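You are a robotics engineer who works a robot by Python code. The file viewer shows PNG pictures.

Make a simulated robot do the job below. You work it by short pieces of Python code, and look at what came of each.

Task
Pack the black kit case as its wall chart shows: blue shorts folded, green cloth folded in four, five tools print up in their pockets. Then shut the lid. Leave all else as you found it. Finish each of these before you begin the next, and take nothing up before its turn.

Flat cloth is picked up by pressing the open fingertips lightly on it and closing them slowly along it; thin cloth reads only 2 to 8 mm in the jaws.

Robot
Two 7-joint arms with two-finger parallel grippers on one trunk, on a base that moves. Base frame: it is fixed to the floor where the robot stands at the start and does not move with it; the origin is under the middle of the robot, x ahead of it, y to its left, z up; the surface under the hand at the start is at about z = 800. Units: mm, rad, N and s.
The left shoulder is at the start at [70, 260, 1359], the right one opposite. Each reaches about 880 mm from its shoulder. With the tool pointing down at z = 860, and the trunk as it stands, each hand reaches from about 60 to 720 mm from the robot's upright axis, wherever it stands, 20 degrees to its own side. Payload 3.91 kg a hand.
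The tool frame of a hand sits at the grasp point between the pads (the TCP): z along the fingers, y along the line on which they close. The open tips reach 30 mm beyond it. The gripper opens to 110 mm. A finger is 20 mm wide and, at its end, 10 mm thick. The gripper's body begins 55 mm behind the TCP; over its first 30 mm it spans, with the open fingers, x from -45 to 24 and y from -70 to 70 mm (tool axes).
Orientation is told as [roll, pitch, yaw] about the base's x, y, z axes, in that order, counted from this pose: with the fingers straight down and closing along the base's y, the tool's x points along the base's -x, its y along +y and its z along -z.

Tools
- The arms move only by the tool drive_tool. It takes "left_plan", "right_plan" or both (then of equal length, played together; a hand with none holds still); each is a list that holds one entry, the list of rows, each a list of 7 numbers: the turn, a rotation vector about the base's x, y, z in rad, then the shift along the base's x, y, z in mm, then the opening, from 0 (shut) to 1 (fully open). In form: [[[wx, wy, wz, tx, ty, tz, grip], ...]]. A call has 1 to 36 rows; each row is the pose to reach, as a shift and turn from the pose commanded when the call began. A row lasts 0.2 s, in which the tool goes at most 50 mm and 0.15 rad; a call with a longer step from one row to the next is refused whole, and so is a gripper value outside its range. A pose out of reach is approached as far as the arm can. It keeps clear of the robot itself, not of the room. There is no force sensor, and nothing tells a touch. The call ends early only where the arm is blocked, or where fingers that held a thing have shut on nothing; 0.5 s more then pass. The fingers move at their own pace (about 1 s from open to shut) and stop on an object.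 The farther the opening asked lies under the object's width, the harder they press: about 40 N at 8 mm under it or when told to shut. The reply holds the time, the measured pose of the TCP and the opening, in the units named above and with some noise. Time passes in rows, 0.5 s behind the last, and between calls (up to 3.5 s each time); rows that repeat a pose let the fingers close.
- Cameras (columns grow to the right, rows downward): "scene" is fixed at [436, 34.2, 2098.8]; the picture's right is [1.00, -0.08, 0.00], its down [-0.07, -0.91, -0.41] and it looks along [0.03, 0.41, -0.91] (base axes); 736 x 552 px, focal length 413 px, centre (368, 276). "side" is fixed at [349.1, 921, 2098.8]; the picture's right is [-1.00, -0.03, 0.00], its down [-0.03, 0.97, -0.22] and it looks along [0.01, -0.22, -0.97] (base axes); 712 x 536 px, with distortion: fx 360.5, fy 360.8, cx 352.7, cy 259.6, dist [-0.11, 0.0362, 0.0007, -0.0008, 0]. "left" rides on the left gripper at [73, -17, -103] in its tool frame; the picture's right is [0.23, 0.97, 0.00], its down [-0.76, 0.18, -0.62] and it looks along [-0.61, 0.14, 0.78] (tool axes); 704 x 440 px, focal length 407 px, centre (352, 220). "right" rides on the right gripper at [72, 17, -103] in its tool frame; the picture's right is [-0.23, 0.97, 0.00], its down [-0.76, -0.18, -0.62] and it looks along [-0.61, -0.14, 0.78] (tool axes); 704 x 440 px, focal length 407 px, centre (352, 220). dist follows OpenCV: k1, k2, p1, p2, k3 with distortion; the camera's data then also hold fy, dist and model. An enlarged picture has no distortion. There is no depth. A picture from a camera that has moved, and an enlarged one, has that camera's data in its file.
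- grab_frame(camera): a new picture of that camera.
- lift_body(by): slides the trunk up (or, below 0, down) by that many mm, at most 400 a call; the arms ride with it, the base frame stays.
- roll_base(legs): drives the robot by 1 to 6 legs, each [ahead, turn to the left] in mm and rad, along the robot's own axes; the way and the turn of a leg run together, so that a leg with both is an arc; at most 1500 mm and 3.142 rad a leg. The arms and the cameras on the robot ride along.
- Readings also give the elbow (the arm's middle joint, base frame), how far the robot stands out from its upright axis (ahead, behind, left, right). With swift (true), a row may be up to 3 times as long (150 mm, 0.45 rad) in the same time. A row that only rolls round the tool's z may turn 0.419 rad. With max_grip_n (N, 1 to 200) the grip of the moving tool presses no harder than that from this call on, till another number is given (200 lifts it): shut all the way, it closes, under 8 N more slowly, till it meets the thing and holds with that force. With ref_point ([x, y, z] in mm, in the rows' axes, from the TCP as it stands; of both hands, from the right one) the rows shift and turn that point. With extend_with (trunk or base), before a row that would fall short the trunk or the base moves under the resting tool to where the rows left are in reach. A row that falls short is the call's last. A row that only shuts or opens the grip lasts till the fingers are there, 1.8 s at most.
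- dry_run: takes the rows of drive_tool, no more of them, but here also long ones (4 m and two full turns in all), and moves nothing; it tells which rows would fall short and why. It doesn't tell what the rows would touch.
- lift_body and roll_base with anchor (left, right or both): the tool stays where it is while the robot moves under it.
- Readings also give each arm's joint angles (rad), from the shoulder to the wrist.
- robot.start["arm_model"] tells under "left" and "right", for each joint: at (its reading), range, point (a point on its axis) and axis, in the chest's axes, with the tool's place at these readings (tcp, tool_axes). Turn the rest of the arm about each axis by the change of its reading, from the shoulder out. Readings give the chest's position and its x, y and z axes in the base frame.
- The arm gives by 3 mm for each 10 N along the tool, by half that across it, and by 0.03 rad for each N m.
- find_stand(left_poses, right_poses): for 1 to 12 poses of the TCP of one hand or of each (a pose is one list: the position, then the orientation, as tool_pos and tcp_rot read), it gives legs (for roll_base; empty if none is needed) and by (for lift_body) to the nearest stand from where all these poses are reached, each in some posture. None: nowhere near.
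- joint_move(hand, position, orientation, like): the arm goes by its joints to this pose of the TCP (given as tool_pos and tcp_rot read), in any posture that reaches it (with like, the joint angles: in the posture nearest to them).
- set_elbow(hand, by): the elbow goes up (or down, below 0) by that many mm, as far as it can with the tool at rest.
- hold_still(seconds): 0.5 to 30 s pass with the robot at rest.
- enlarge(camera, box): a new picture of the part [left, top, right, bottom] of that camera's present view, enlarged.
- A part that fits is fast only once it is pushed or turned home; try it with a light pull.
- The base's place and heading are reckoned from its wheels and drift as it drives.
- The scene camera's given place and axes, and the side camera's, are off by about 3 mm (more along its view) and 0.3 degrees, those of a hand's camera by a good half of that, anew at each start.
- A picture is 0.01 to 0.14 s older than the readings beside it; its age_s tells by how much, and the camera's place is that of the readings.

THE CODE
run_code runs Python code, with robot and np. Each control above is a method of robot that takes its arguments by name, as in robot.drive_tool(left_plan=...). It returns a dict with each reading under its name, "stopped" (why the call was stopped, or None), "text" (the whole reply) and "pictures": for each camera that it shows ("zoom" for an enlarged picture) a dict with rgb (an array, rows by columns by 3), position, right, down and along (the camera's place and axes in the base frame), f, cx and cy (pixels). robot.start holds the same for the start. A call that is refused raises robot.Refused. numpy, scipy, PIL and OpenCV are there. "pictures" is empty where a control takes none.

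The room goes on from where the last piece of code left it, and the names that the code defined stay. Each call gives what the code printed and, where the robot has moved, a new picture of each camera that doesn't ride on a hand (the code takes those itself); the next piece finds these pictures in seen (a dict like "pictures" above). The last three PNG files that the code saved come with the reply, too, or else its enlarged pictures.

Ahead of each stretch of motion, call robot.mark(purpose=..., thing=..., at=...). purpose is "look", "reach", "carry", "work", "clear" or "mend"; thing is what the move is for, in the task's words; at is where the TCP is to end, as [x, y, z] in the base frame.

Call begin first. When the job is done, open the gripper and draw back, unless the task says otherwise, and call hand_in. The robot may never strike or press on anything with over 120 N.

Request:
begin()

```text
The code runs in /workdir/runs/start0.
time_s: 0.0
left_tool_pos: [342.8, 444.9, 989.7]
left_tcp_rot: [0.0, 0.0, 0.004]
left_opening: 110.0
left_joint angles: [-1.065, 2.122, 0.288, 2.183, -0.719, -0.209, 2.468]
left_elbow: [264.0, 578.0, 1433.0]
right_tool_pos: [456.2, 8.0, 1056.0]
right_tcp_rot: [0.0, 0.0, 0.002]
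right_opening: 110.0
right_joint angles: [1.99, -0.206, -2.34, 1.754, -0.67, 0.267, -2.794]
right_elbow: [413.0, -161.0, 1488.0]
trunk travel left (down, up): [-869.0, 71.0]
robot x, y, heading: [3.4, -0.8, 0.002]
stands out: [510.0, 280.0, 660.0, 330.0]
chest position: [0.1, -0.3, 1359.2]
chest axes: [[1.0, 0.0006, -0.0001], [-0.0006, 1.0, -0.0001], [0.0001, 0.0001, 1.0]]
at 0 s; pictures: scene, side
```

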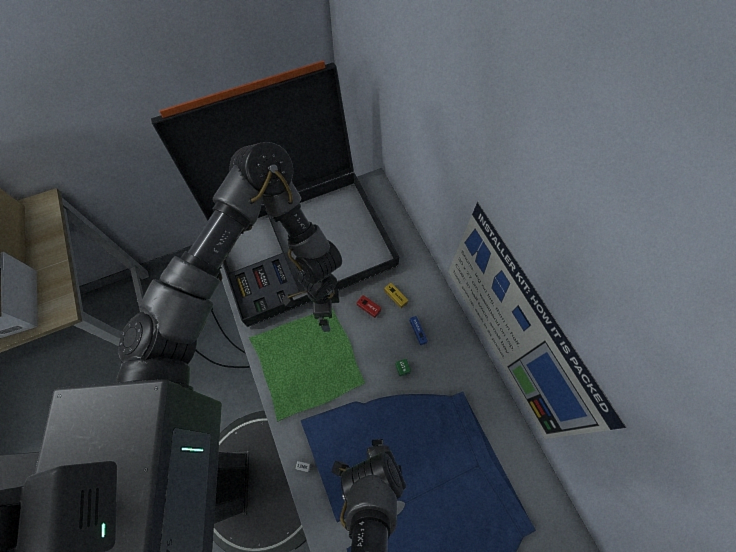

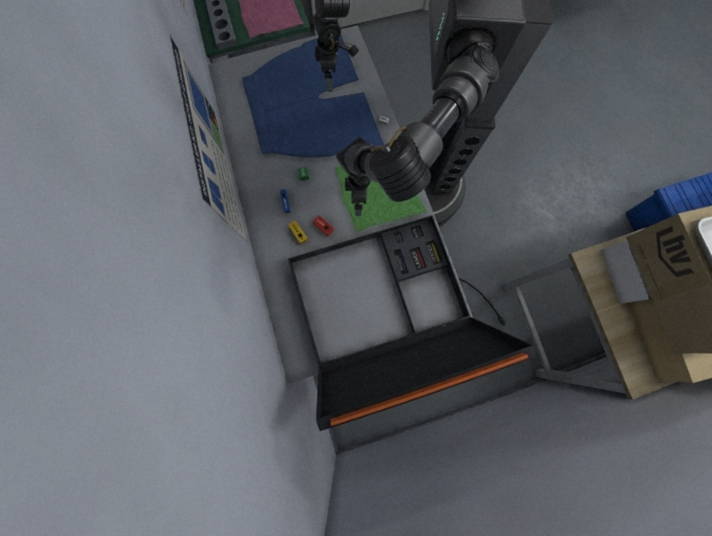

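```python
from PIL import Image
import cv2, json
print(robot.start.keys())
print(json.dumps(robot.start['arm_model'])[:3000])
def save(p,name):
    Image.fromarray(np.asarray(p['rgb']).astype(np.uint8)).save(name)
def zoom(cam,box,name=None):
    r=robot.enlarge(camera=cam,box=box)
    p=r['pictures']['zoom']
    if name: save(p,name)
    return p
z1=zoom('scene',[440,190,640,440],'z1.png')
z2=zoom('scene',[210,230,450,410],'z2.png')
z3=zoom('side',[220,20,460,200],'z3.png')
print({k:(v if k!='rgb' else v.shape) for k,v in z1.items()})
for k,p in robot.start['pictures'].items(): print(k,{kk:(v if kk!='rgb' else v.shape) for kk,v in p.items()})
```

```text
dict_keys(['stopped', 'text', 'time_s', 'left_tool_pos', 'left_tcp_rot', 'left_opening', 'left_joint angles', 'left_elbow', 'right_tool_pos', 'right_tcp_rot', 'right_opening', 'right_joint angles', 'right_elbow', 'trunk travel left (down, up)', 'robot x, y, heading', 'stands out', 'chest position', 'chest axes', 'pictures', 'arm_model'])
{"left": {"at": [-1.06483, 2.12215, 0.28798, 2.18271, -0.7189, -0.20874, 2.46824], "range": [[-1.15192, 2.96706], [-0.40143, 2.56563], [-2.56563, 2.56563], [0.03491, 2.51327], [-1.46608, 1.46608], [-2.00713, 2.00713], [-3.00197, 3.00197]], "point": [[69.8, 187.7, 0.1], [69.8, 260.1, 0.1], [121.8, 356.8, 28.9], [264.2, 577.8, 73.9], [355.2, 454.9, -103.4], [342.8, 444.9, -179.3], [342.8, 445.0, -234.3]], "axis": [[0.0, -1.0, -0.0001], [0.4848, 0.0001, -0.8746], [-0.4582, -0.8518, -0.254], [-0.5766, 0.5023, -0.6443], [-0.7636, -0.6117, 0.2064], [-0.6252, 0.7805, 0.0001], [-0.0006, -0.0006, 1.0]], "slides": [false, false, false, false, false, false, false], "tcp": [342.9, 445.0, -369.3], "tool_axes": [[-1.0, -0.0021, -0.0006], [-0.0021, 1.0, 0.0006], [0.0006, 0.0006, -1.0]]}, "right": {"at":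 [1.98933, -0.2063, -2.33996, 1.7544, -0.66968, 0.26773, -2.79375], "range": [[-1.15192, 2.96706], [-0.40143, 2.56563], [-2.56563, 2.56563], [0.03491, 2.51327], [-1.46608, 1.46608], [-2.00713, 2.00713], [-3.00197, 3.00197]], "point": [[69.8, -187.9, 0.1], [69.8, -260.2, 0.1], [171.3, -237.0, 45.2], [412.8, -160.9, 129.1], [436.8, 1.1, -38.2], [456.1, 8.1, -113.0], [456.1, 8.1, -168.0]], "axis": [[0.0, -1.0, -0.0001], [0.4066, 0.0001, -0.9136], [0.8942, 0.2049, 0.398], [-0.4223, 0.6807, 0.5985], [0.9063, 0.3299, 0.2643], [-0.342, 0.9397, -0.0002], [-0.0001, -0.0002, -1.0]], "slides": [false, false, false, false, false, false, false], "tcp": [456.1, 8.1, -303.0], "tool_axes": [[-1.0, -0.0011, 0.0001], [-0.0011, 1.0, -0.0002], [-0.0001, -0.0002, -1.0]]}}
{'position': array([ 436. ,   34.2, 2098.8]), 'right': array([ 0.9969, -0.0781,  0.    ]), 'down': array([-0.0711, -0.9081, -0.4126]), 'along': array([ 0.0322,  0.4113, -0.9109]), 'f': 912.8, 'cx': -11.8, 'cy': 189.9, 'age_s': 0.029, 'rgb': (552, 736, 3)}
scene {'position': array([ 436. ,   34.2, 2098.8]), 'right': array([ 0.9969, -0.0781,  0.    ]), 'down': array([-0.0711, -0.9081, -0.4126]), 'along': array([ 0.0322,  0.4113, -0.9109]), 'f': 413.4, 'cx': 368.0, 'cy': 276.0, 'age_s': 0.029, 'rgb': (552, 736, 3)}
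right {'position': array([ 384.7,   24.5, 1158.8]), 'right': array([ 2.258e-01,  9.742e-01, -5.000e-04]), 'down': array([ 0.7624, -0.1763,  0.6226]), 'along': array([ 0.6064, -0.1409, -0.7826]), 'f': 406.9, 'cx': 352.0, 'cy': 220.0, 'age_s': 0.05, 'rgb': (440, 704, 3)}
left {'position': array([ 270.2,  427.9, 1092.9]), 'right': array([-2.296e-01,  9.732e-01,  6.000e-04]), 'down': array([0.7612, 0.1792, 0.6233]), 'along': array([ 0.6065,  0.1436, -0.7821]), 'f': 406.9, 'cx': 352.0, 'cy': 220.0, 'age_s': 0.02, 'rgb': (440, 704, 3)}
side {'position': array([ 349.1,  921. , 2098.8]), 'right': array([-0.9994, -0.0335,  0.    ]), 'down': array([-0.0326,  0.974 , -0.2242]), 'along': array([ 0.0075, -0.2241, -0.9745]), 'f': 360.5, 'cx': 352.7, 'cy': 259.6, 'fy': 360.8, 'dist': array([-0.11  ,  0.0362,  0.0007, -0.0008,  0.    ]), 'model': 'radial', 'age_s': 0.022, 'rgb': (536, 712, 3)}
at 0 s; pictures: z1.png, z2.png, z3.png
```

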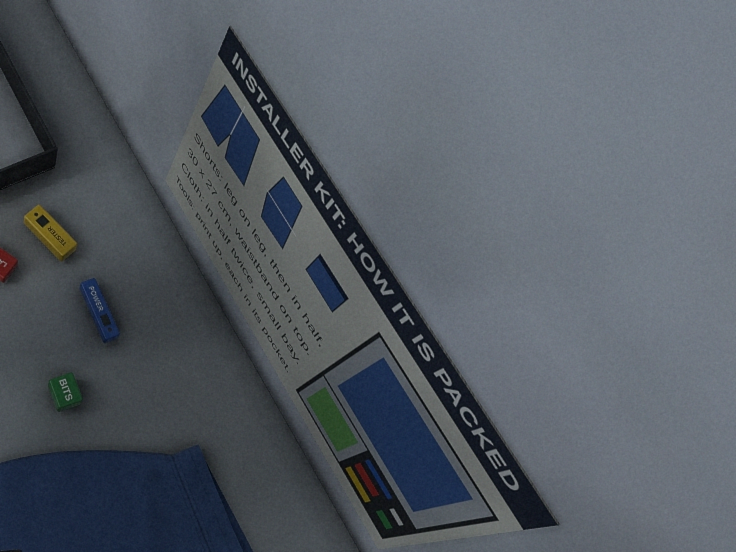

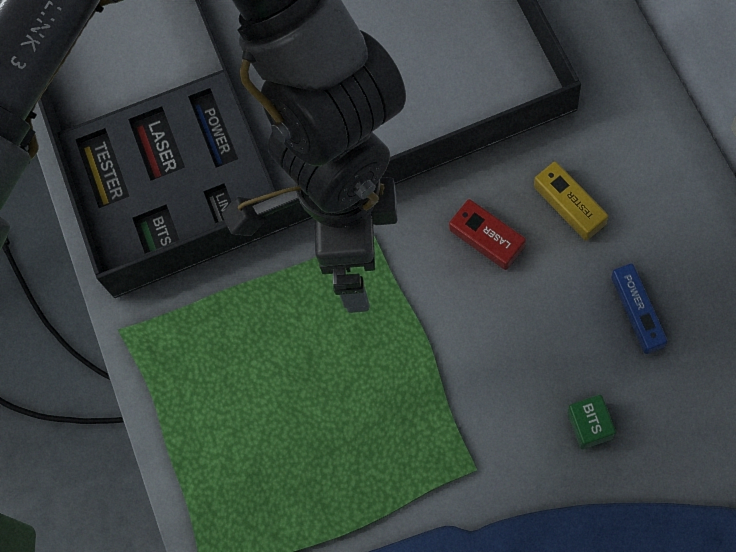

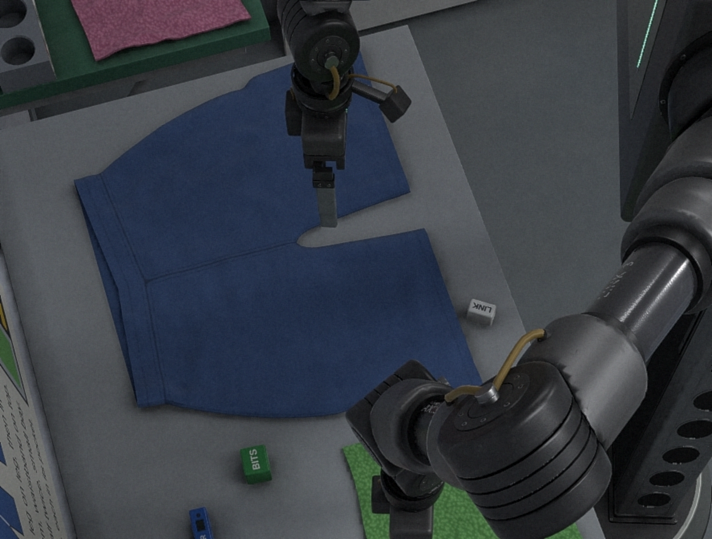

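```python
def ray(p,u,v):
    uv=np.array([u,v],float)
    if 'dist' in p and p.get('dist') is not None:
        K=np.array([[p['f'],0,p['cx']],[0,p.get('fy',p['f']),p['cy']],[0,0,1]])
        xy=cv2.undistortPoints(uv.reshape(1,1,2),K,np.array(p['dist'])).ravel()
    else:
        xy=np.array([(u-p['cx'])/p['f'],(v-p['cy'])/p.get('fy',p['f'])])
    d=xy[0]*np.array(p['right'])+xy[1]*np.array(p['down'])+np.array(p['along'])
    return np.array(p['position'],float),d/np.linalg.norm(d)
def onz(p,u,v,z):
    o,d=ray(p,u,v); return o+d*(z-o[2])/d[2]
def proj(p,P):
    P=np.asarray(P,float); Q=P-np.array(p['position'])
    x=Q@np.array(p['right']);y=Q@np.array(p['down']);z=Q@np.array(p['along'])
    z=np.where(z<1,np.nan,z)
    x=x/z;y=y/z
    if 'dist' in p and p.get('dist') is not None:
        k1,k2,p1,p2,k3=p['dist'];r2=x*x+y*y
        s=1+k1*r2+k2*r2*r2+k3*r2**3
        x,y=x*s+2*p1*x*y+p2*(r2+2*x*x), y*s+p1*(r2+2*y*y)+2*p2*x*y
    return np.stack([p['cx']+p['f']*x,p['cy']+p.get('fy',p['f'])*y],-1)
def tri(*obs):
    A=np.zeros((3,3));b=np.zeros(3);R=[]
    for p,u,v in obs:
        o,d=ray(p,u,v);M=np.eye(3)-np.outer(d,d);A+=M;b+=M@o;R.append((o,M))
    X=np.linalg.solve(A,b)
    return X.round(1),[round(float(np.linalg.norm(M@(X-o))),1) for o,M in R]
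def gain(im,g=1.6):
    return np.clip(255*(np.asarray(im,float)/255)**(1/g),0,255).astype(np.uint8)
def ortho(p,x0,x1,y0,y1,z,s=1.0,grid=50,g=1.5):
    # picture: up=+x, left=+y
    xs=x1-np.arange(int((x1-x0)*s))/s; ys=y1-np.arange(int((y1-y0)*s))/s
    X,Y=np.meshgrid(xs,ys,indexing='ij')
    uv=proj(p,np.stack([X,Y,np.full_like(X,z)],-1)).astype(np.float32)
    uv=np.nan_to_num(uv,nan=-10)
    im=gain(cv2.remap(np.ascontiguousarray(p['rgb']),uv[...,0],uv[...,1],cv2.INTER_CUBIC),g)
    if grid:
        ov=im.copy()
        for x in np.arange(np.ceil(x0/grid)*grid,x1,grid):
            r=int(round((x1-x)*s));cv2.line(ov,(0,r),(im.shape[1],r),(255,255,0),1)
        for y in np.arange(np.ceil(y0/grid)*grid,y1,grid):
            c=int(round((y1-y)*s));cv2.line(ov,(c,0),(c,im.shape[0]),(255,255,0),1)
        im=cv2.addWeighted(im,.78,ov,.22,0)
        for x in np.arange(np.ceil(x0/grid)*grid,x1,grid):
            r=int(round((x1-x)*s));cv2.putText(im,str(int(x)),(2,r-2),0,.35,(255,255,0),1)
        for y in np.arange(np.ceil(y0/grid)*grid,y1,grid):
            c=int(round((y1-y)*s));cv2.putText(im,str(int(y)),(c+1,10),0,.35,(255,255,0),1)
    return im
def sv(im,n): Image.fromarray(im).save(n)
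S0=robot.start['pictures']
# chart
zc=zoom('scene',[435,195,635,445])
src=np.float32([[231,26],[559,525],[375,548],[165,187]])
H=cv2.getPerspectiveTransform(src,np.float32([[20,20],[1180,20],[1180,620],[20,620]]))
sv(gain(cv2.warpPerspective(z1['rgb'],H,(1200,680),flags=cv2.INTER_CUBIC)),'a.png')
sv(ortho(S0['scene'],100,950,-400,1100,800,0.8),'b.png')
sv(ortho(S0['side'],100,950,-400,1100,800,0.8),'c.png')
```

```text
at 0 s; pictures: a.png, b.png, c.png
```

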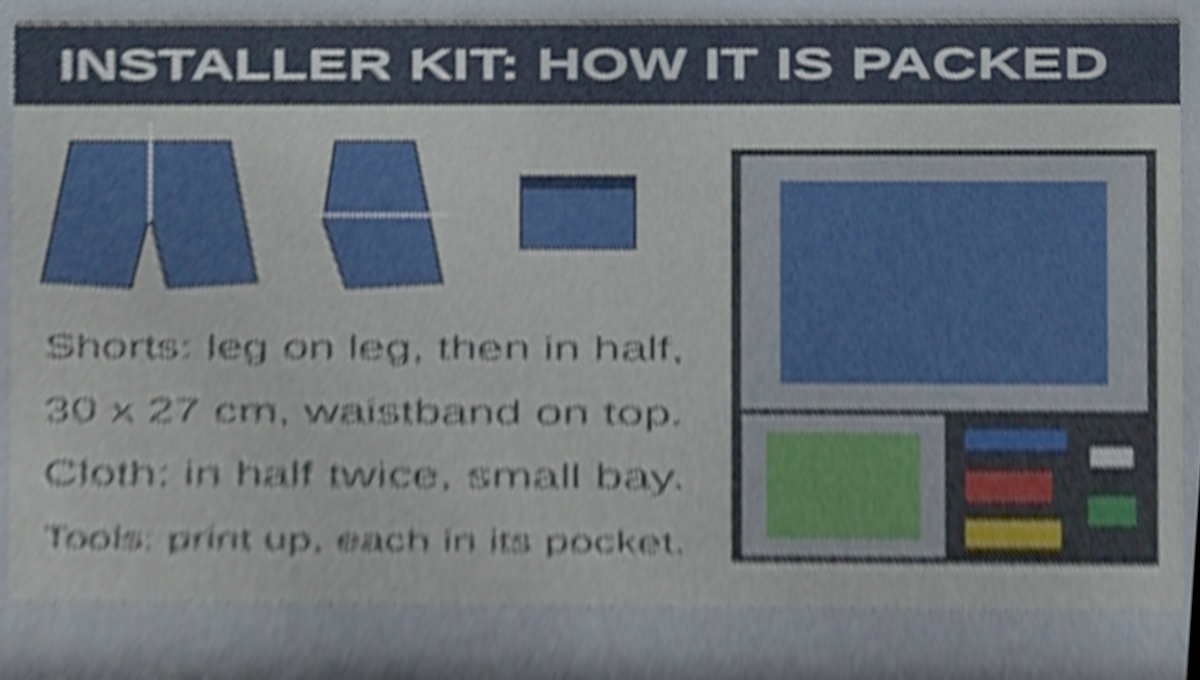

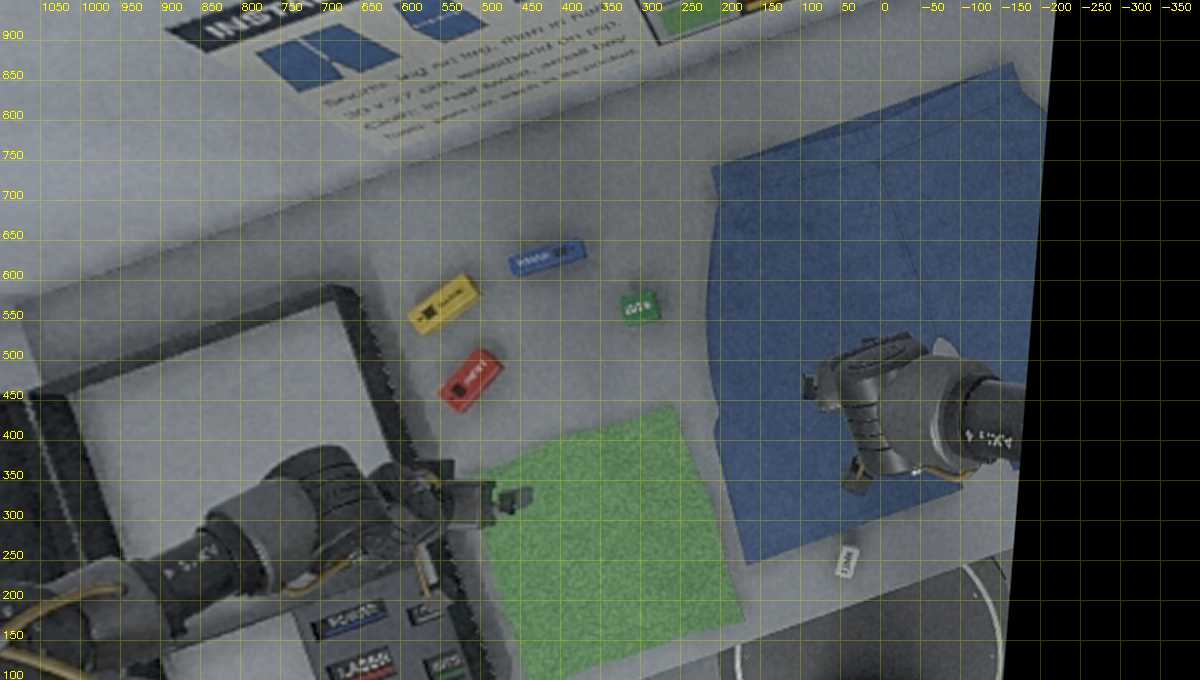

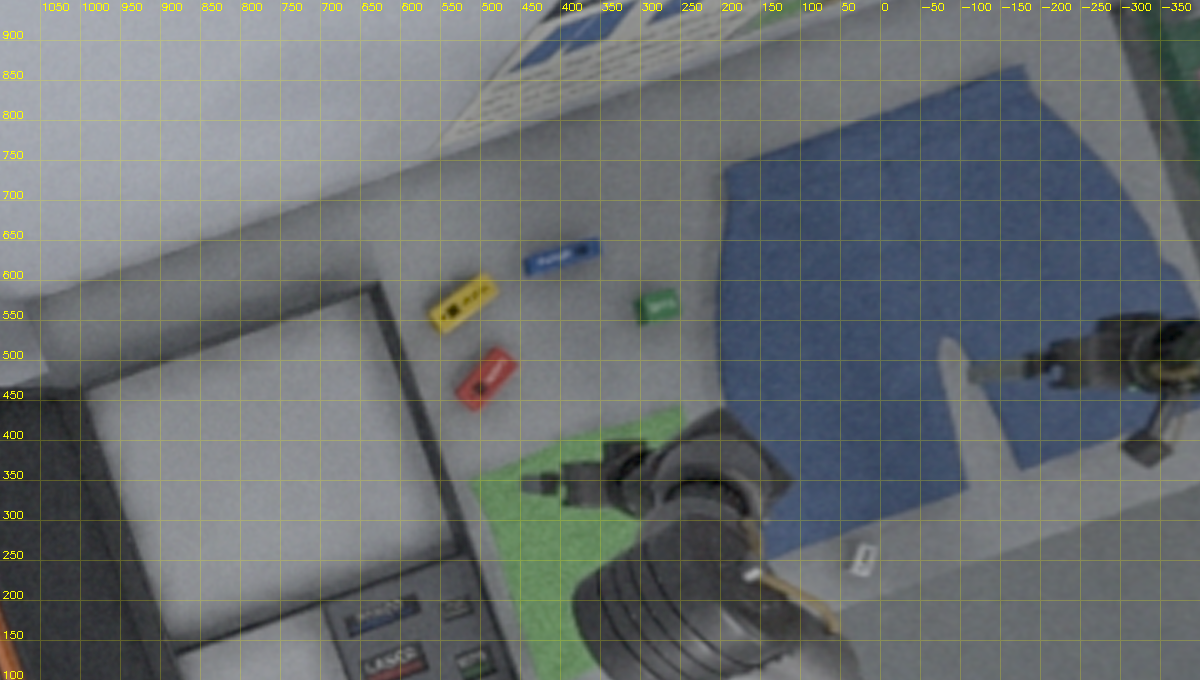

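```python
TH=np.radians(19.0)
def setTH(t):
    global TH,EU,EV
    TH=t;EU=np.array([np.cos(t),np.sin(t),0]);EV=np.array([-np.sin(t),np.cos(t),0])
setTH(TH)
def W(u,v,z): return u*EU+v*EV+np.array([0,0,z],float)
def T(P): P=np.asarray(P,float);return np.stack([P@EU,P@EV,P[...,2]],-1)
def tiles(cam,x0,y0,x1,y1,w=184):
    h=w*0.75;out=[]
    nx=int(np.ceil((x1-x0-w)/(w*.9)))+1;ny=int(np.ceil((y1-y0-h)/(h*.9)))+1
    for yy in np.linspace(y0,max(y0,y1-h),max(ny,1)):
        for xx in np.linspace(x0,max(x0,x1-w),max(nx,1)):
            out.append(zoom(cam,[int(xx),int(yy),int(xx+w),int(yy+h)]))
    return out
def mos(ps,u0,u1,v0,v1,z,s=1.0,grid=50,g=1.5):
    if isinstance(ps,dict): ps=[ps]
    us=u1-np.arange(int((u1-u0)*s))/s; vs=v1-np.arange(int((v1-v0)*s))/s
    U,V=np.meshgrid(us,vs,indexing='ij')
    P=U[...,None]*EU+V[...,None]*EV;P[...,2]=z
    acc=np.zeros(U.shape+(3,));wt=np.zeros(U.shape)
    for p in ps:
        uv=np.nan_to_num(proj(p,P),nan=-10).clip(-1e4,1e4).astype(np.float32);h,w=p['rgb'].shape[:2]
        m=np.clip(np.minimum(np.minimum(uv[...,0],w-1-uv[...,0]),np.minimum(uv[...,1],h-1-uv[...,1])),0,30)
        src=np.ascontiguousarray(p['rgb'])
        acc+=cv2.remap(src,uv[...,0],uv[...,1],cv2.INTER_LINEAR)*m[...,None];wt+=m
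    im=gain(acc/np.maximum(wt,1e-6)[...,None],g)
    if grid:
        ov=im.copy()
        U_=np.arange(np.ceil(u0/grid)*grid,u1,grid);V_=np.arange(np.ceil(v0/grid)*grid,v1,grid)
        for x in U_:
            r=int(round((u1-x)*s));cv2.line(ov,(0,r),(im.shape[1],r),(255,255,0),1)
        for y in V_:
            c=int(round((v1-y)*s));cv2.line(ov,(c,0),(c,im.shape[0]),(255,255,0),1)
        im=cv2.addWeighted(im,.8,ov,.2,0)
        for x in U_:
            r=int(round((u1-x)*s));cv2.putText(im,str(int(x)),(2,r-2),0,.38,(255,255,0),1)
        for y in V_:
            c=int(round((v1-y)*s));cv2.putText(im,str(int(y)),(c+1,10),0,.38,(255,255,0),1)
    return im
TS=tiles('scene',150,50,560,552)
TD=tiles('side',190,0,550,440)
print(len(TS),len(TD))
sv(mos(TS,100,950,-700,1000,800,0.9),'a.png')
sv(mos(TD,100,950,-700,1000,800,0.9),'b.png')
```

```text
12 12
at 0 s; pictures: a.png, b.png
```

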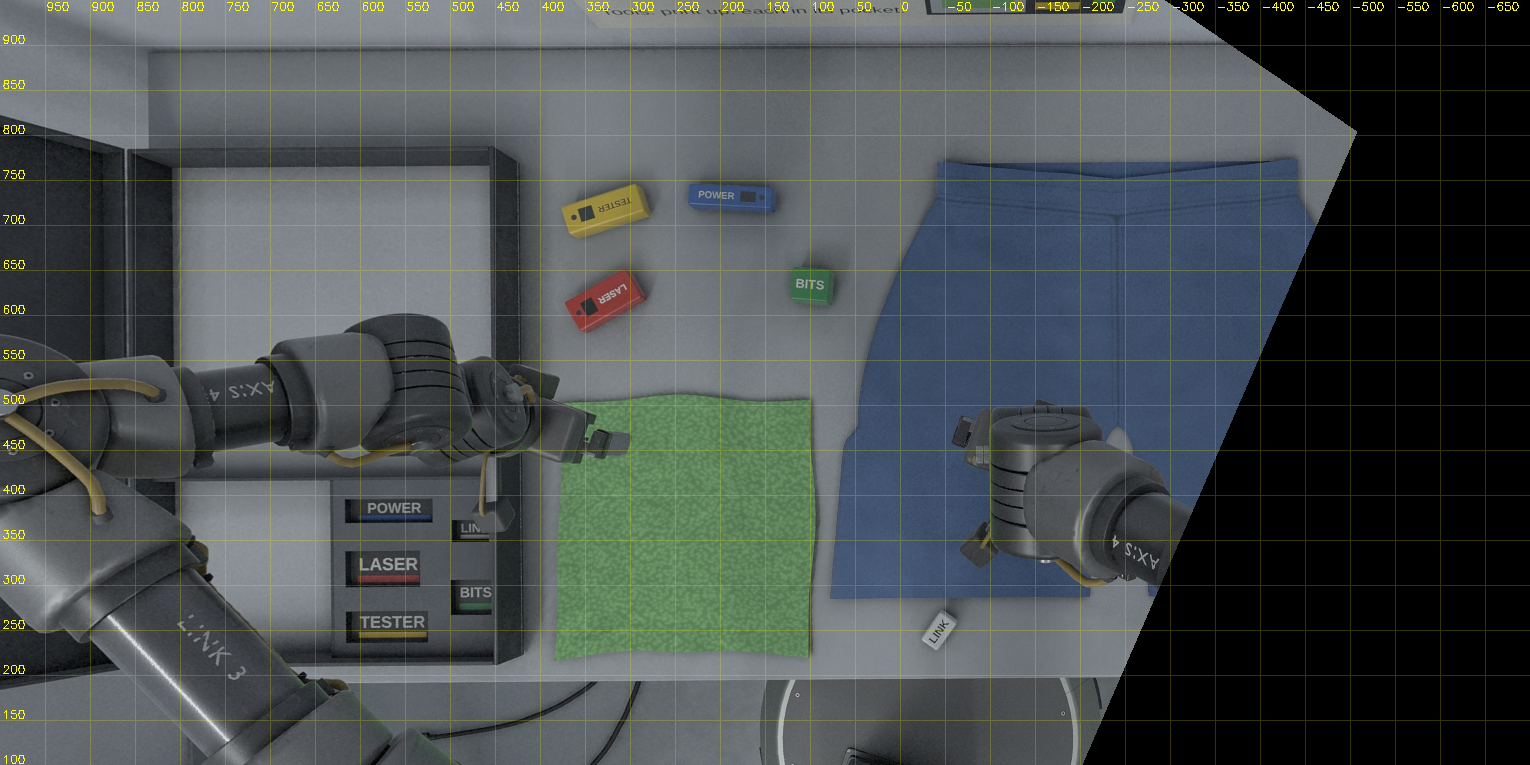

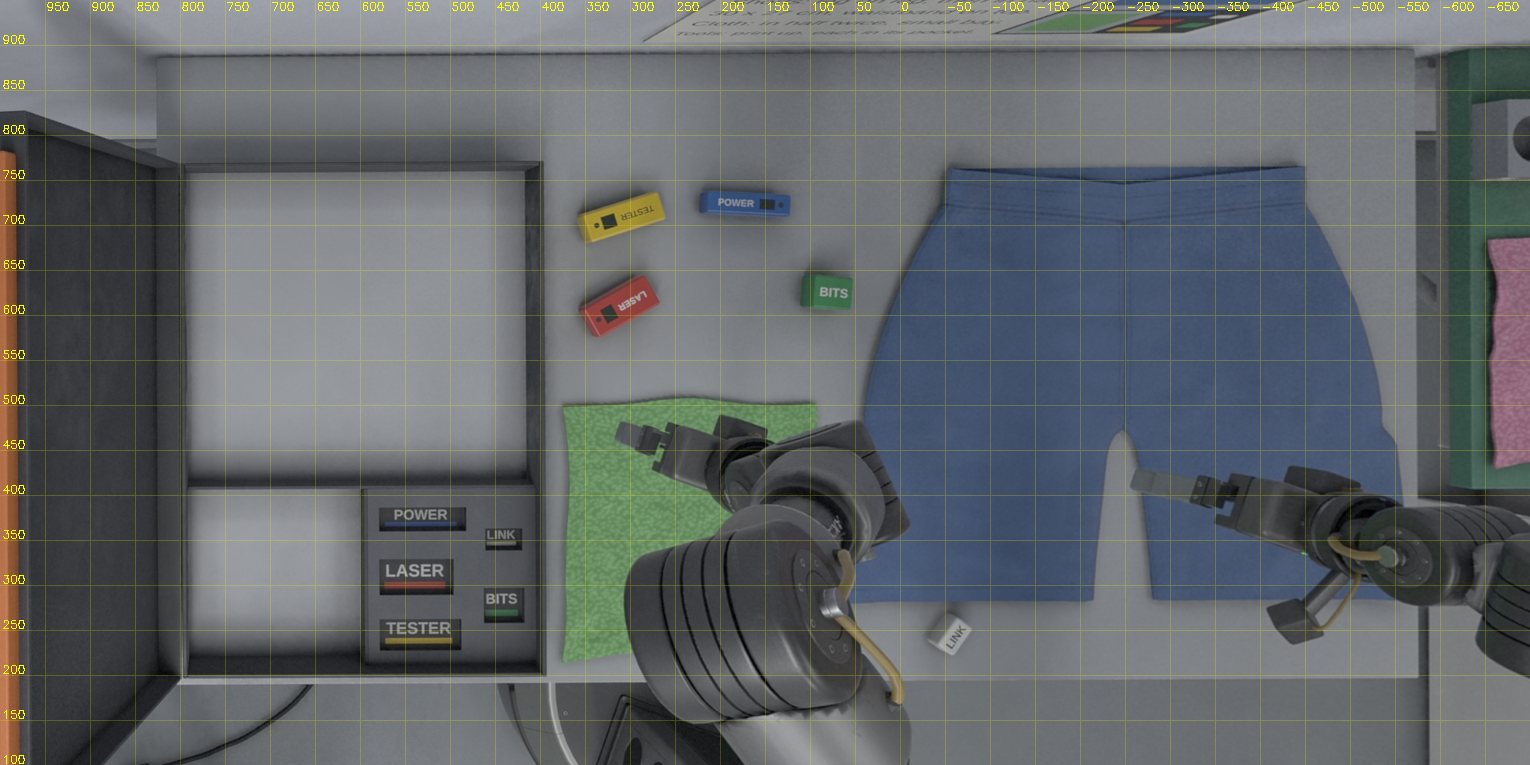

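```python
setTH(np.radians(19.25))
a=np.vstack([gain(S0['left']['rgb']),gain(S0['right']['rgb'])]);sv(a,'a.png')
zl1=zoom('scene',[140,40,400,235]);zl2=zoom('side',[290,270,560,470])
sv(np.vstack([gain(zl1['rgb'],2)[:,:712],gain(zl2['rgb'],2)]),'b.png')
sv(np.hstack([cv2.resize(gain(S0['scene']['rgb']),None,fx=1.2,fy=1.2)[:640],cv2.resize(gain(S0['side']['rgb']),None,fx=1.2,fy=1.2)[:640]]),'c.png')
```

```text
at 0 s; pictures: a.png, b.png, c.png
```

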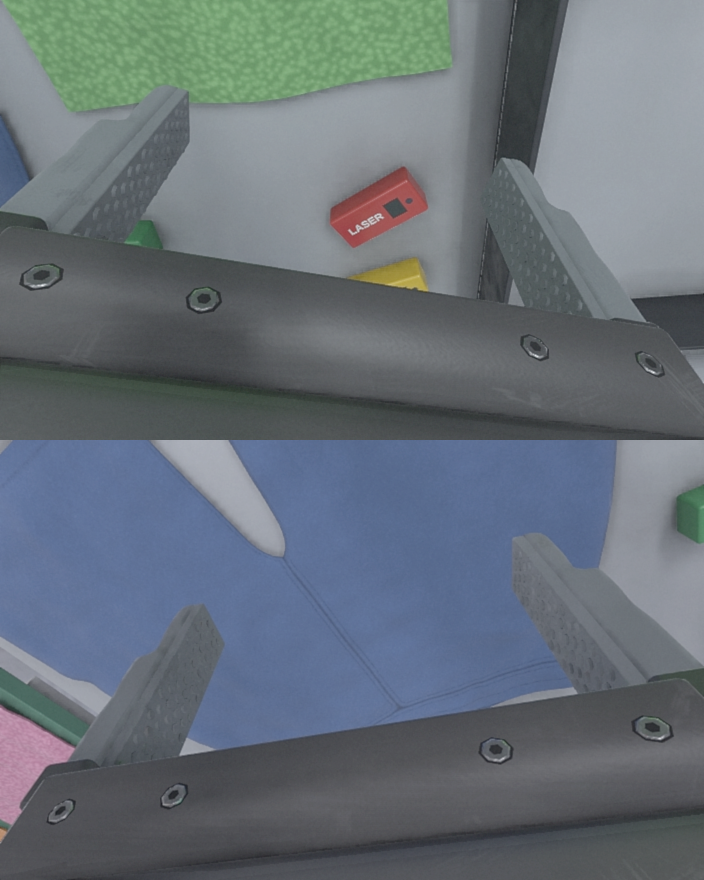

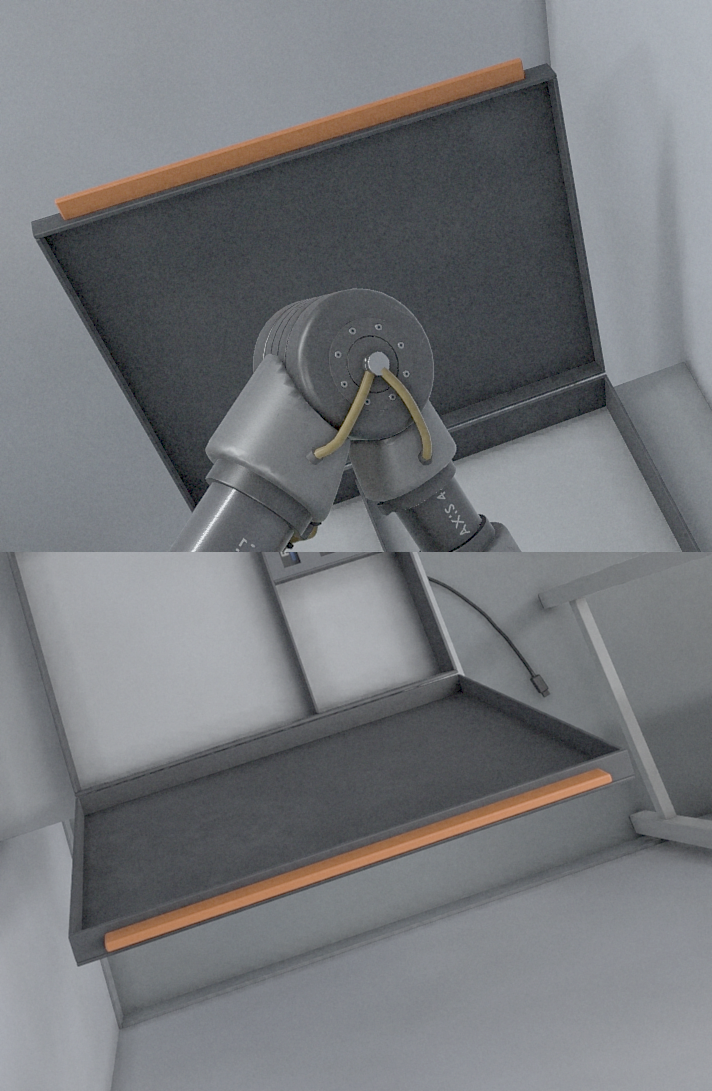

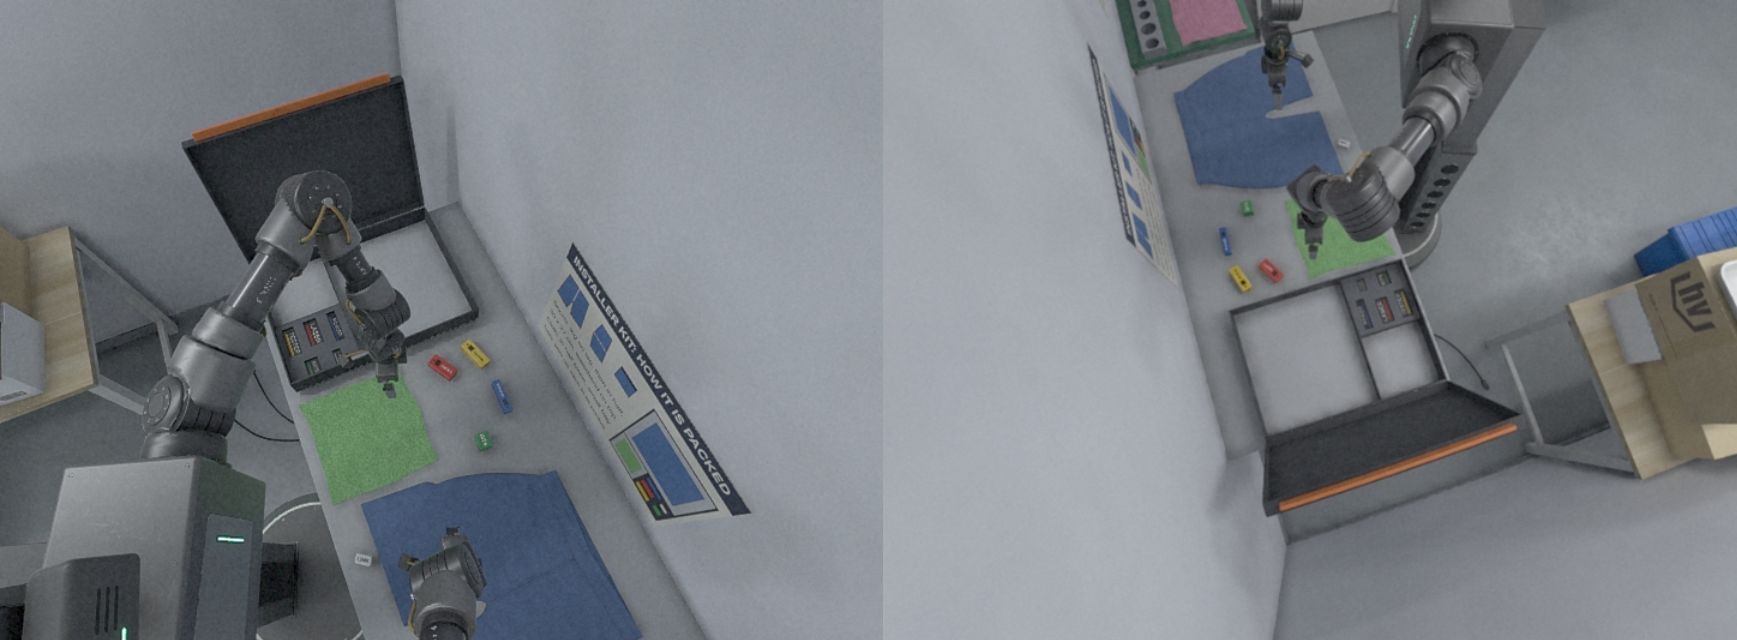

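```python
a=[mos(p,380,820,-480,480,800,1.4,g=1.3) for p in (TS,[S0['left'],S0['right']])]
sv(np.vstack(a),'a.png')
sv(np.vstack([mos(TS+[S0['scene']],-800,400,-700,1300,0,0.5,grid=100,g=2),mos([S0['side']],-800,400,-700,1300,0,0.5,grid=100,g=2)]),'b.png')
r=robot.dry_run(right_plan=[[[0,0,0,400,-170,-220,1]]]);print(r['text']);print({k:v for k,v in r.items() if k!='text'})
r=robot.find_stand(right_poses=[[845,-160,830,0,0,0]]);print(r)
```

```text
right hand would fall short: row 1 (row 1: joint 3, 7 at its end (1 is at the shoulder); short by 374.0 mm and 0.0 rad; no clear posture reaches the last pose from here; it does with the base 200.0 mm ahead and 0.0 to the left and the trunk moved by -150.0; with extend_with the robot looks for a place from which the rows are in reach)
{'stopped': None, 'right hand would fall short': 'row 1 (row 1: joint 3, 7 at its end (1 is at the shoulder); short by 374.0 mm and 0.0 rad; no clear posture reaches the last pose from here; it does with the base 200.0 mm ahead and 0.0 to the left and the trunk moved by -150.0; with extend_with the robot looks for a place from which the rows are in reach)', 'pictures': {}}
{'stopped': None, 'text': 'legs: [[225.0, 0.0], [0.0, 0.262]]\nby: -100.0', 'legs': [[225.0, 0.0], [0.0, 0.262]], 'by': -100.0, 'pictures': {}}
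at 0 s; pictures: scene, side, a.png, b.png
```

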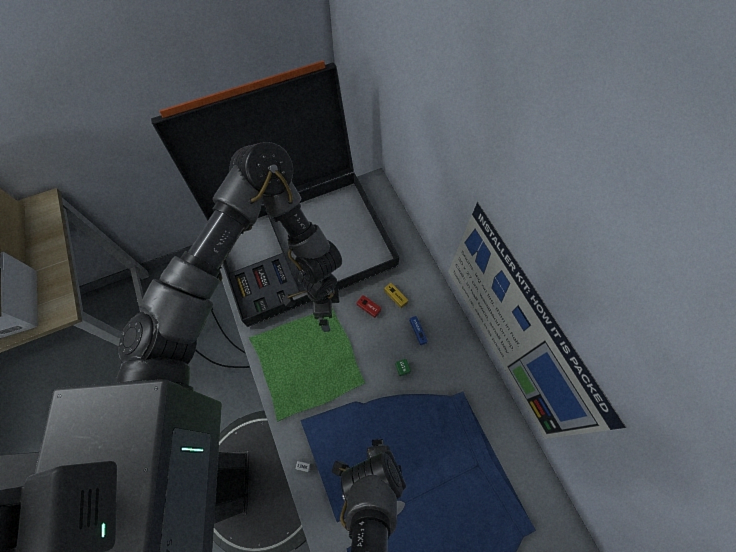

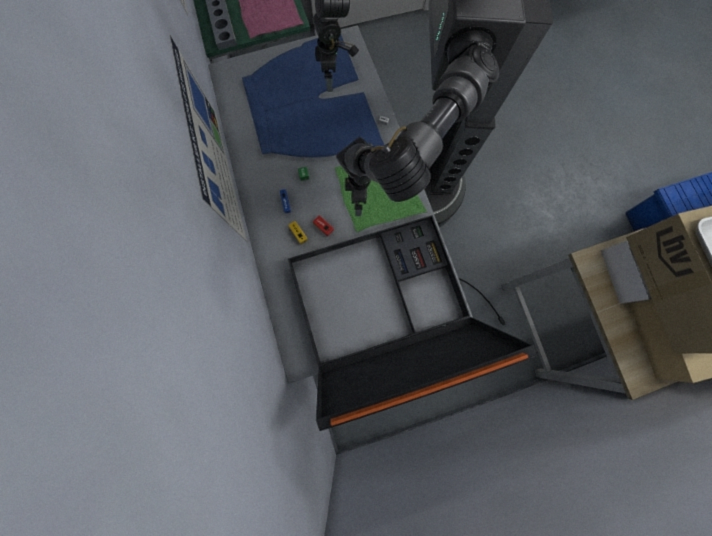

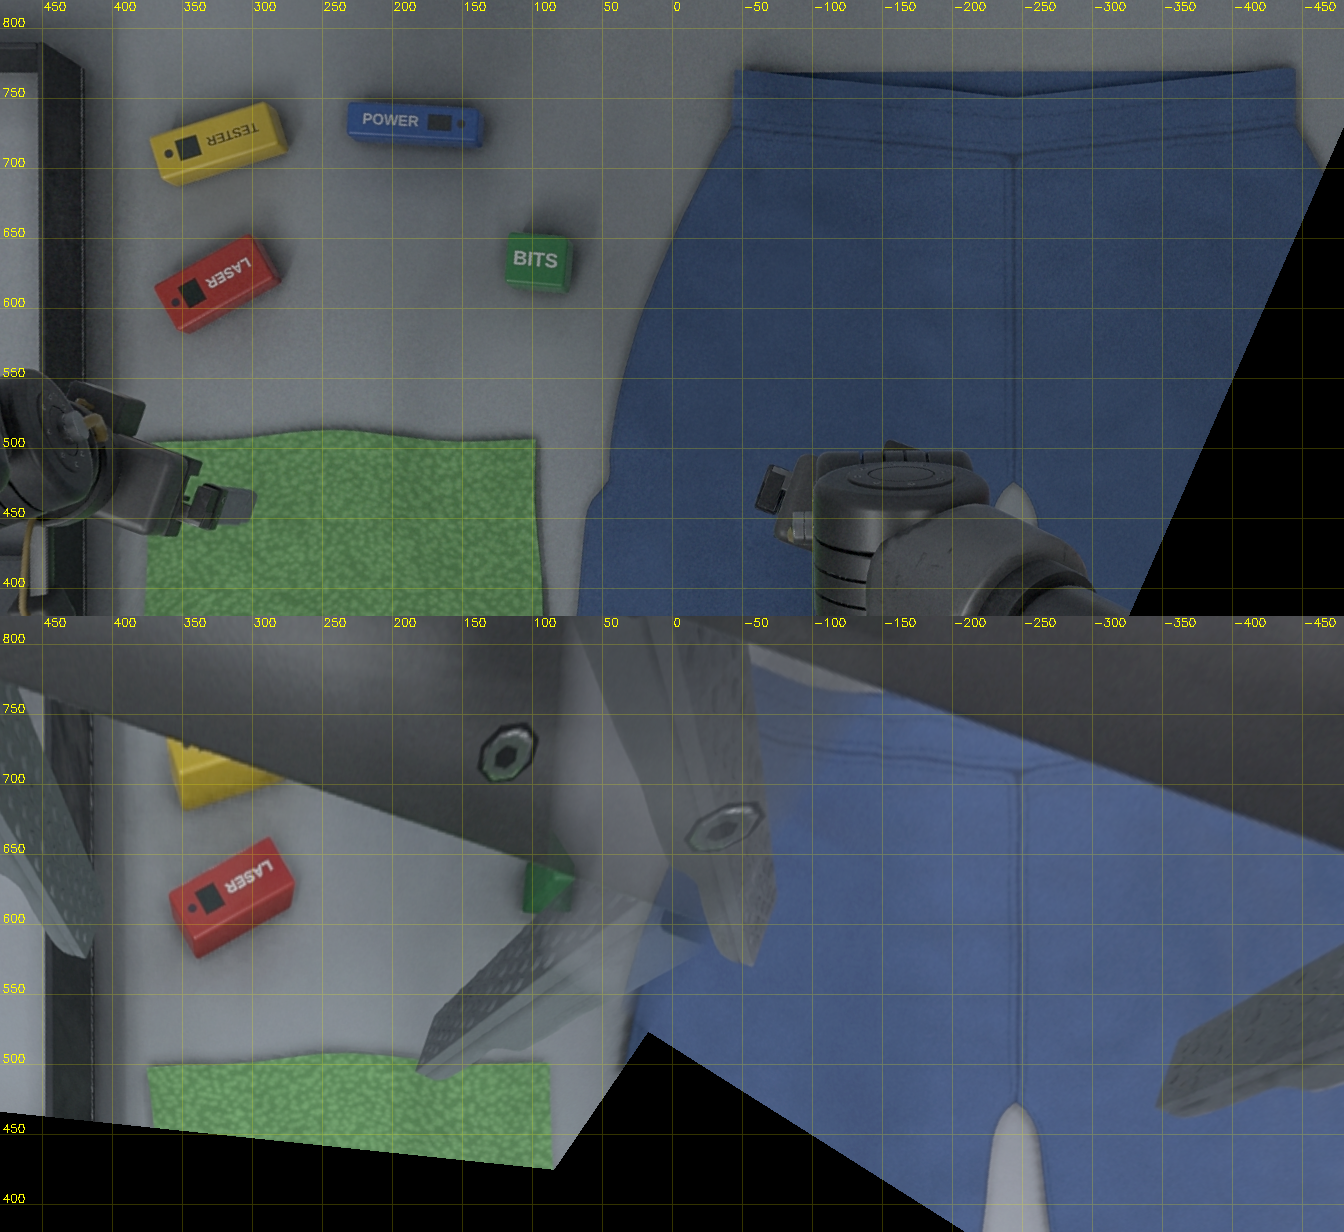

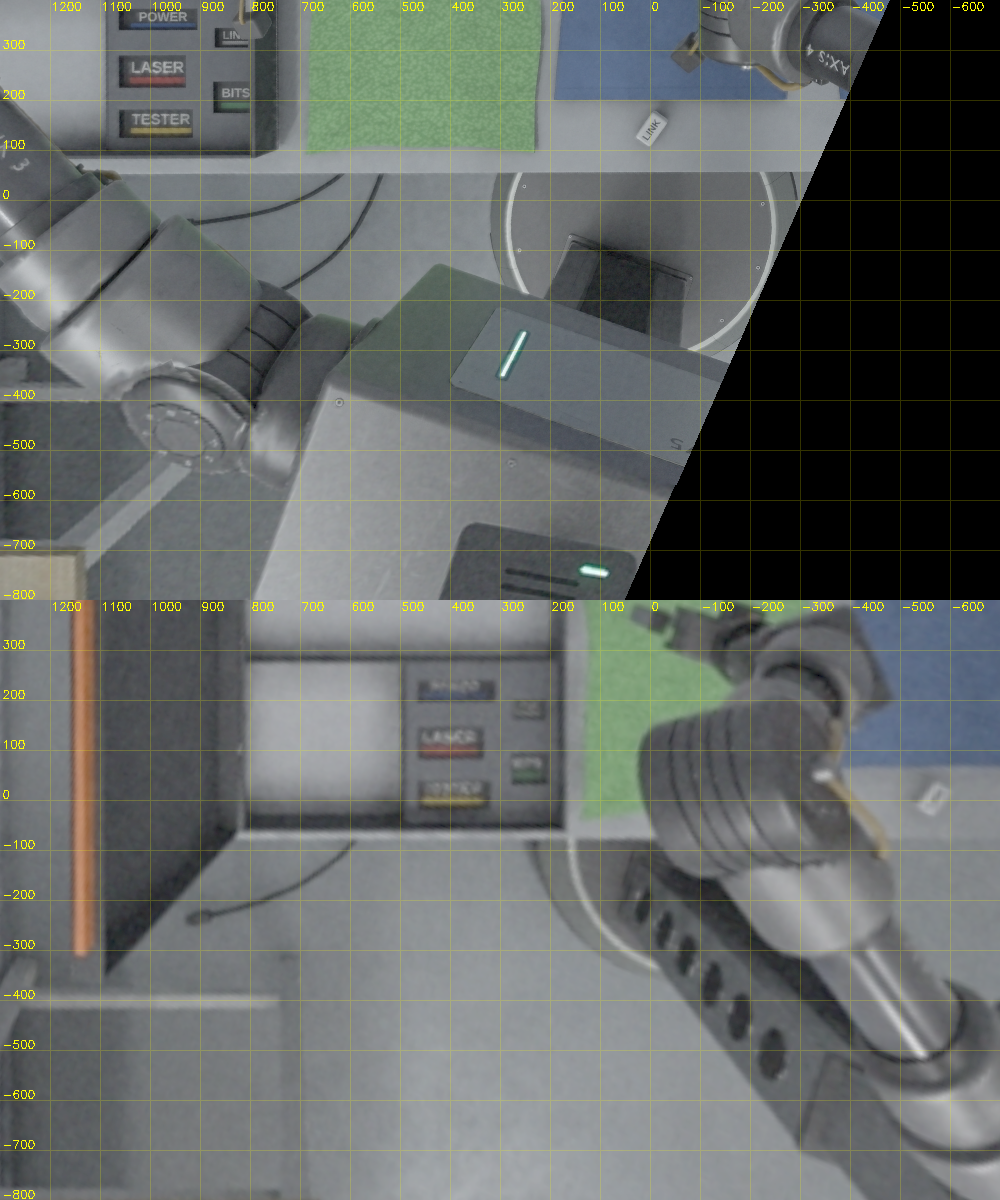

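```python
zb1=zoom('scene',[0,330,296,552]);zb2=zoom('side',[330,0,630,226])
sv(gain(zb1['rgb'],2),'a.png');sv(gain(zb2['rgb'],2),'b.png')
from scipy.spatial.transform import Rotation as Ro
AM=robot.start['arm_model']
def fk(h,q,full=False):
    m=AM[h];R=np.eye(3);t=np.zeros(3);pts=[];axs=[]
    for i in range(7):
        p=R@np.array(m['point'][i])+t;a=R@np.array(m['axis'][i]);a/=np.linalg.norm(a)
        pts.append(p);axs.append(a)
        Ri=Ro.from_rotvec(a*(q[i]-m['at'][i])).as_matrix()
        R=Ri@R;t=Ri@(t-p)+p
    P=R@np.array(m['tcp'])+t;Rt=R@np.array(m['tool_axes']).T
    return (P,Rt,np.array(pts),np.array(axs)) if full else (P,Rt)
for h in ('left','right'):
    P,Rt,pts,axs=fk(h,np.zeros(7),True);print(h,P.round(),'\n',Rt.round(2),'\n',np.hstack([pts.round(),axs.round(2)]))
```

```text
left [  70.  260. -878.] 
 [[-1. -0.  0.]
 [-0.  1.  0.]
 [-0.  0. -1.]] 
 [[  70.  188.    0.    0.   -1.   -0.]
 [  70.  260.    0.    1.    0.    0.]
 [  70.  260. -113.   -0.   -0.    1.]
 [ 101.  260. -378.    0.   -1.   -0.]
 [  70.  260. -610.    1.   -0.    0.]
 [  70.  260. -688.   -0.   -1.   -0.]
 [  70.  260. -743.   -0.   -0.    1.]]
right [  70. -260. -878.] 
 [[-1.  0.  0.]
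 [ 0.  1.  0.]
 [-0.  0. -1.]] 
 [[  70. -188.    0.    0.   -1.   -0.]
 [  70. -260.    0.   -1.    0.   -0.]
 [  70. -260. -113.    0.    0.   -1.]
 [ 101. -260. -378.    0.   -1.   -0.]
 [  70. -260. -610.   -1.   -0.   -0.]
 [  70. -260. -688.    0.   -1.   -0.]
 [  70. -260. -743.    0.    0.   -1.]]
at 0 s; pictures: a.png, b.png
```

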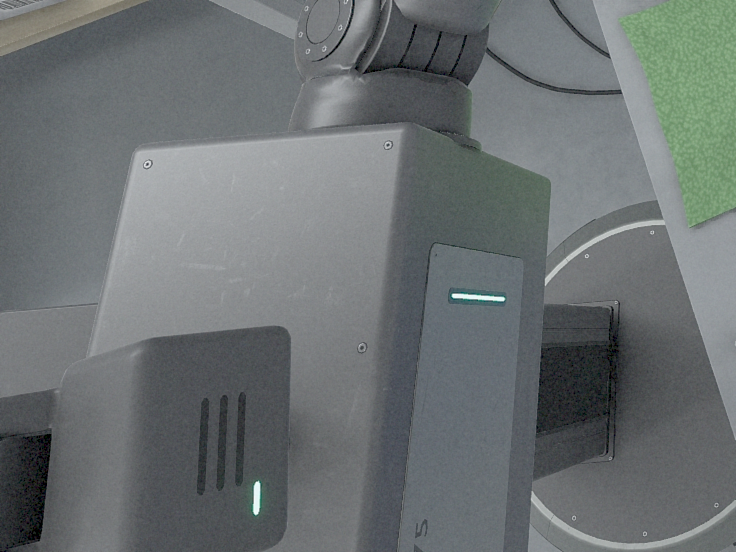

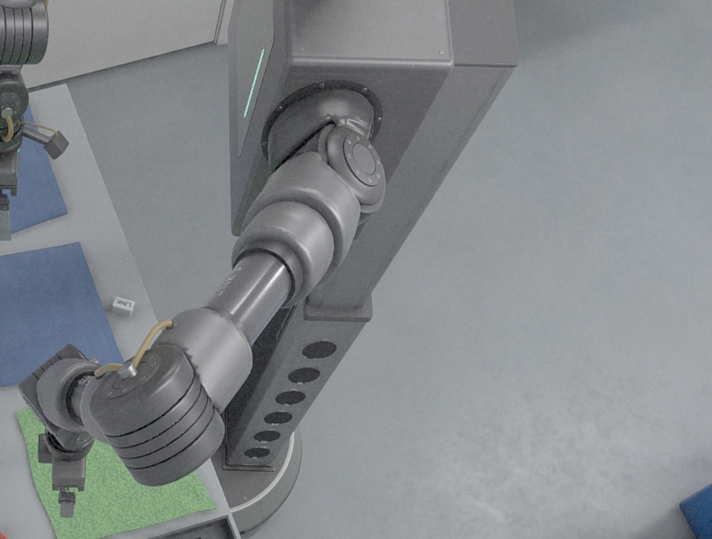

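```python
print('chest top front left',tri((zb1,408,125),(zb2,292,62)))
print('chest top rear left',tri((zb1,135,143),(zb2,452,64)))
print('chest bottom front left',tri((zb1,550,180),(zb2,233,235)))
print('screw',tri((zb1,388,145),(zb2,302,49)))
print('column foot',tri((zb1,620,300),(zb2,222,468)))
# lid
def tt(*o):
    X,e=tri(*o);return T(X).round(1),e
zl1b=zl1;zl2b=zl2
print('lid far top inner',tt((zl1,556,76),(zl2,69,937-552)))
print('lid near top inner',tt((zl1,33,236),(zl2,626,751-552)))
print('bar far',tt((zl1,523,61),(zl2,106,943-552)))
print('bar near',tt((zl1,56,200),(zl2,611,776-552)))
print('hinge far',tt((zl1,605,374),(zl2,76,795-552)))
```

```text
chest top front left (array([ 127.3,  177.1, 1441.5]), [0.4, 0.4])
chest top rear left (array([ -37.1,  178.2, 1445.9]), [1.5, 1.5])
chest bottom front left (array([ 131.7,  176.7, 1182.6]), [0.7, 0.7])
screw (array([ 118. ,  164.9, 1445.5]), [0.1, 0.1])
column foot (array([-43.3, 118.1, 274.7]), [2.0, 2.0])
lid far top inner (array([ 763.3,  894.9, 1247.9]), [0.8, 0.8])
lid near top inner (array([ 224.7,  895.9, 1245. ]), [1.9, 1.9])
bar far (array([ 732. ,  905.6, 1267.6]), [1.6, 1.6])
bar near (array([ 257.9,  908. , 1266.3]), [0.8, 0.8])
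hinge far (array([762.5, 792.4, 885.3]), [0.9, 0.9])
at 0 s; pictures: none, as the robot has not moved
```

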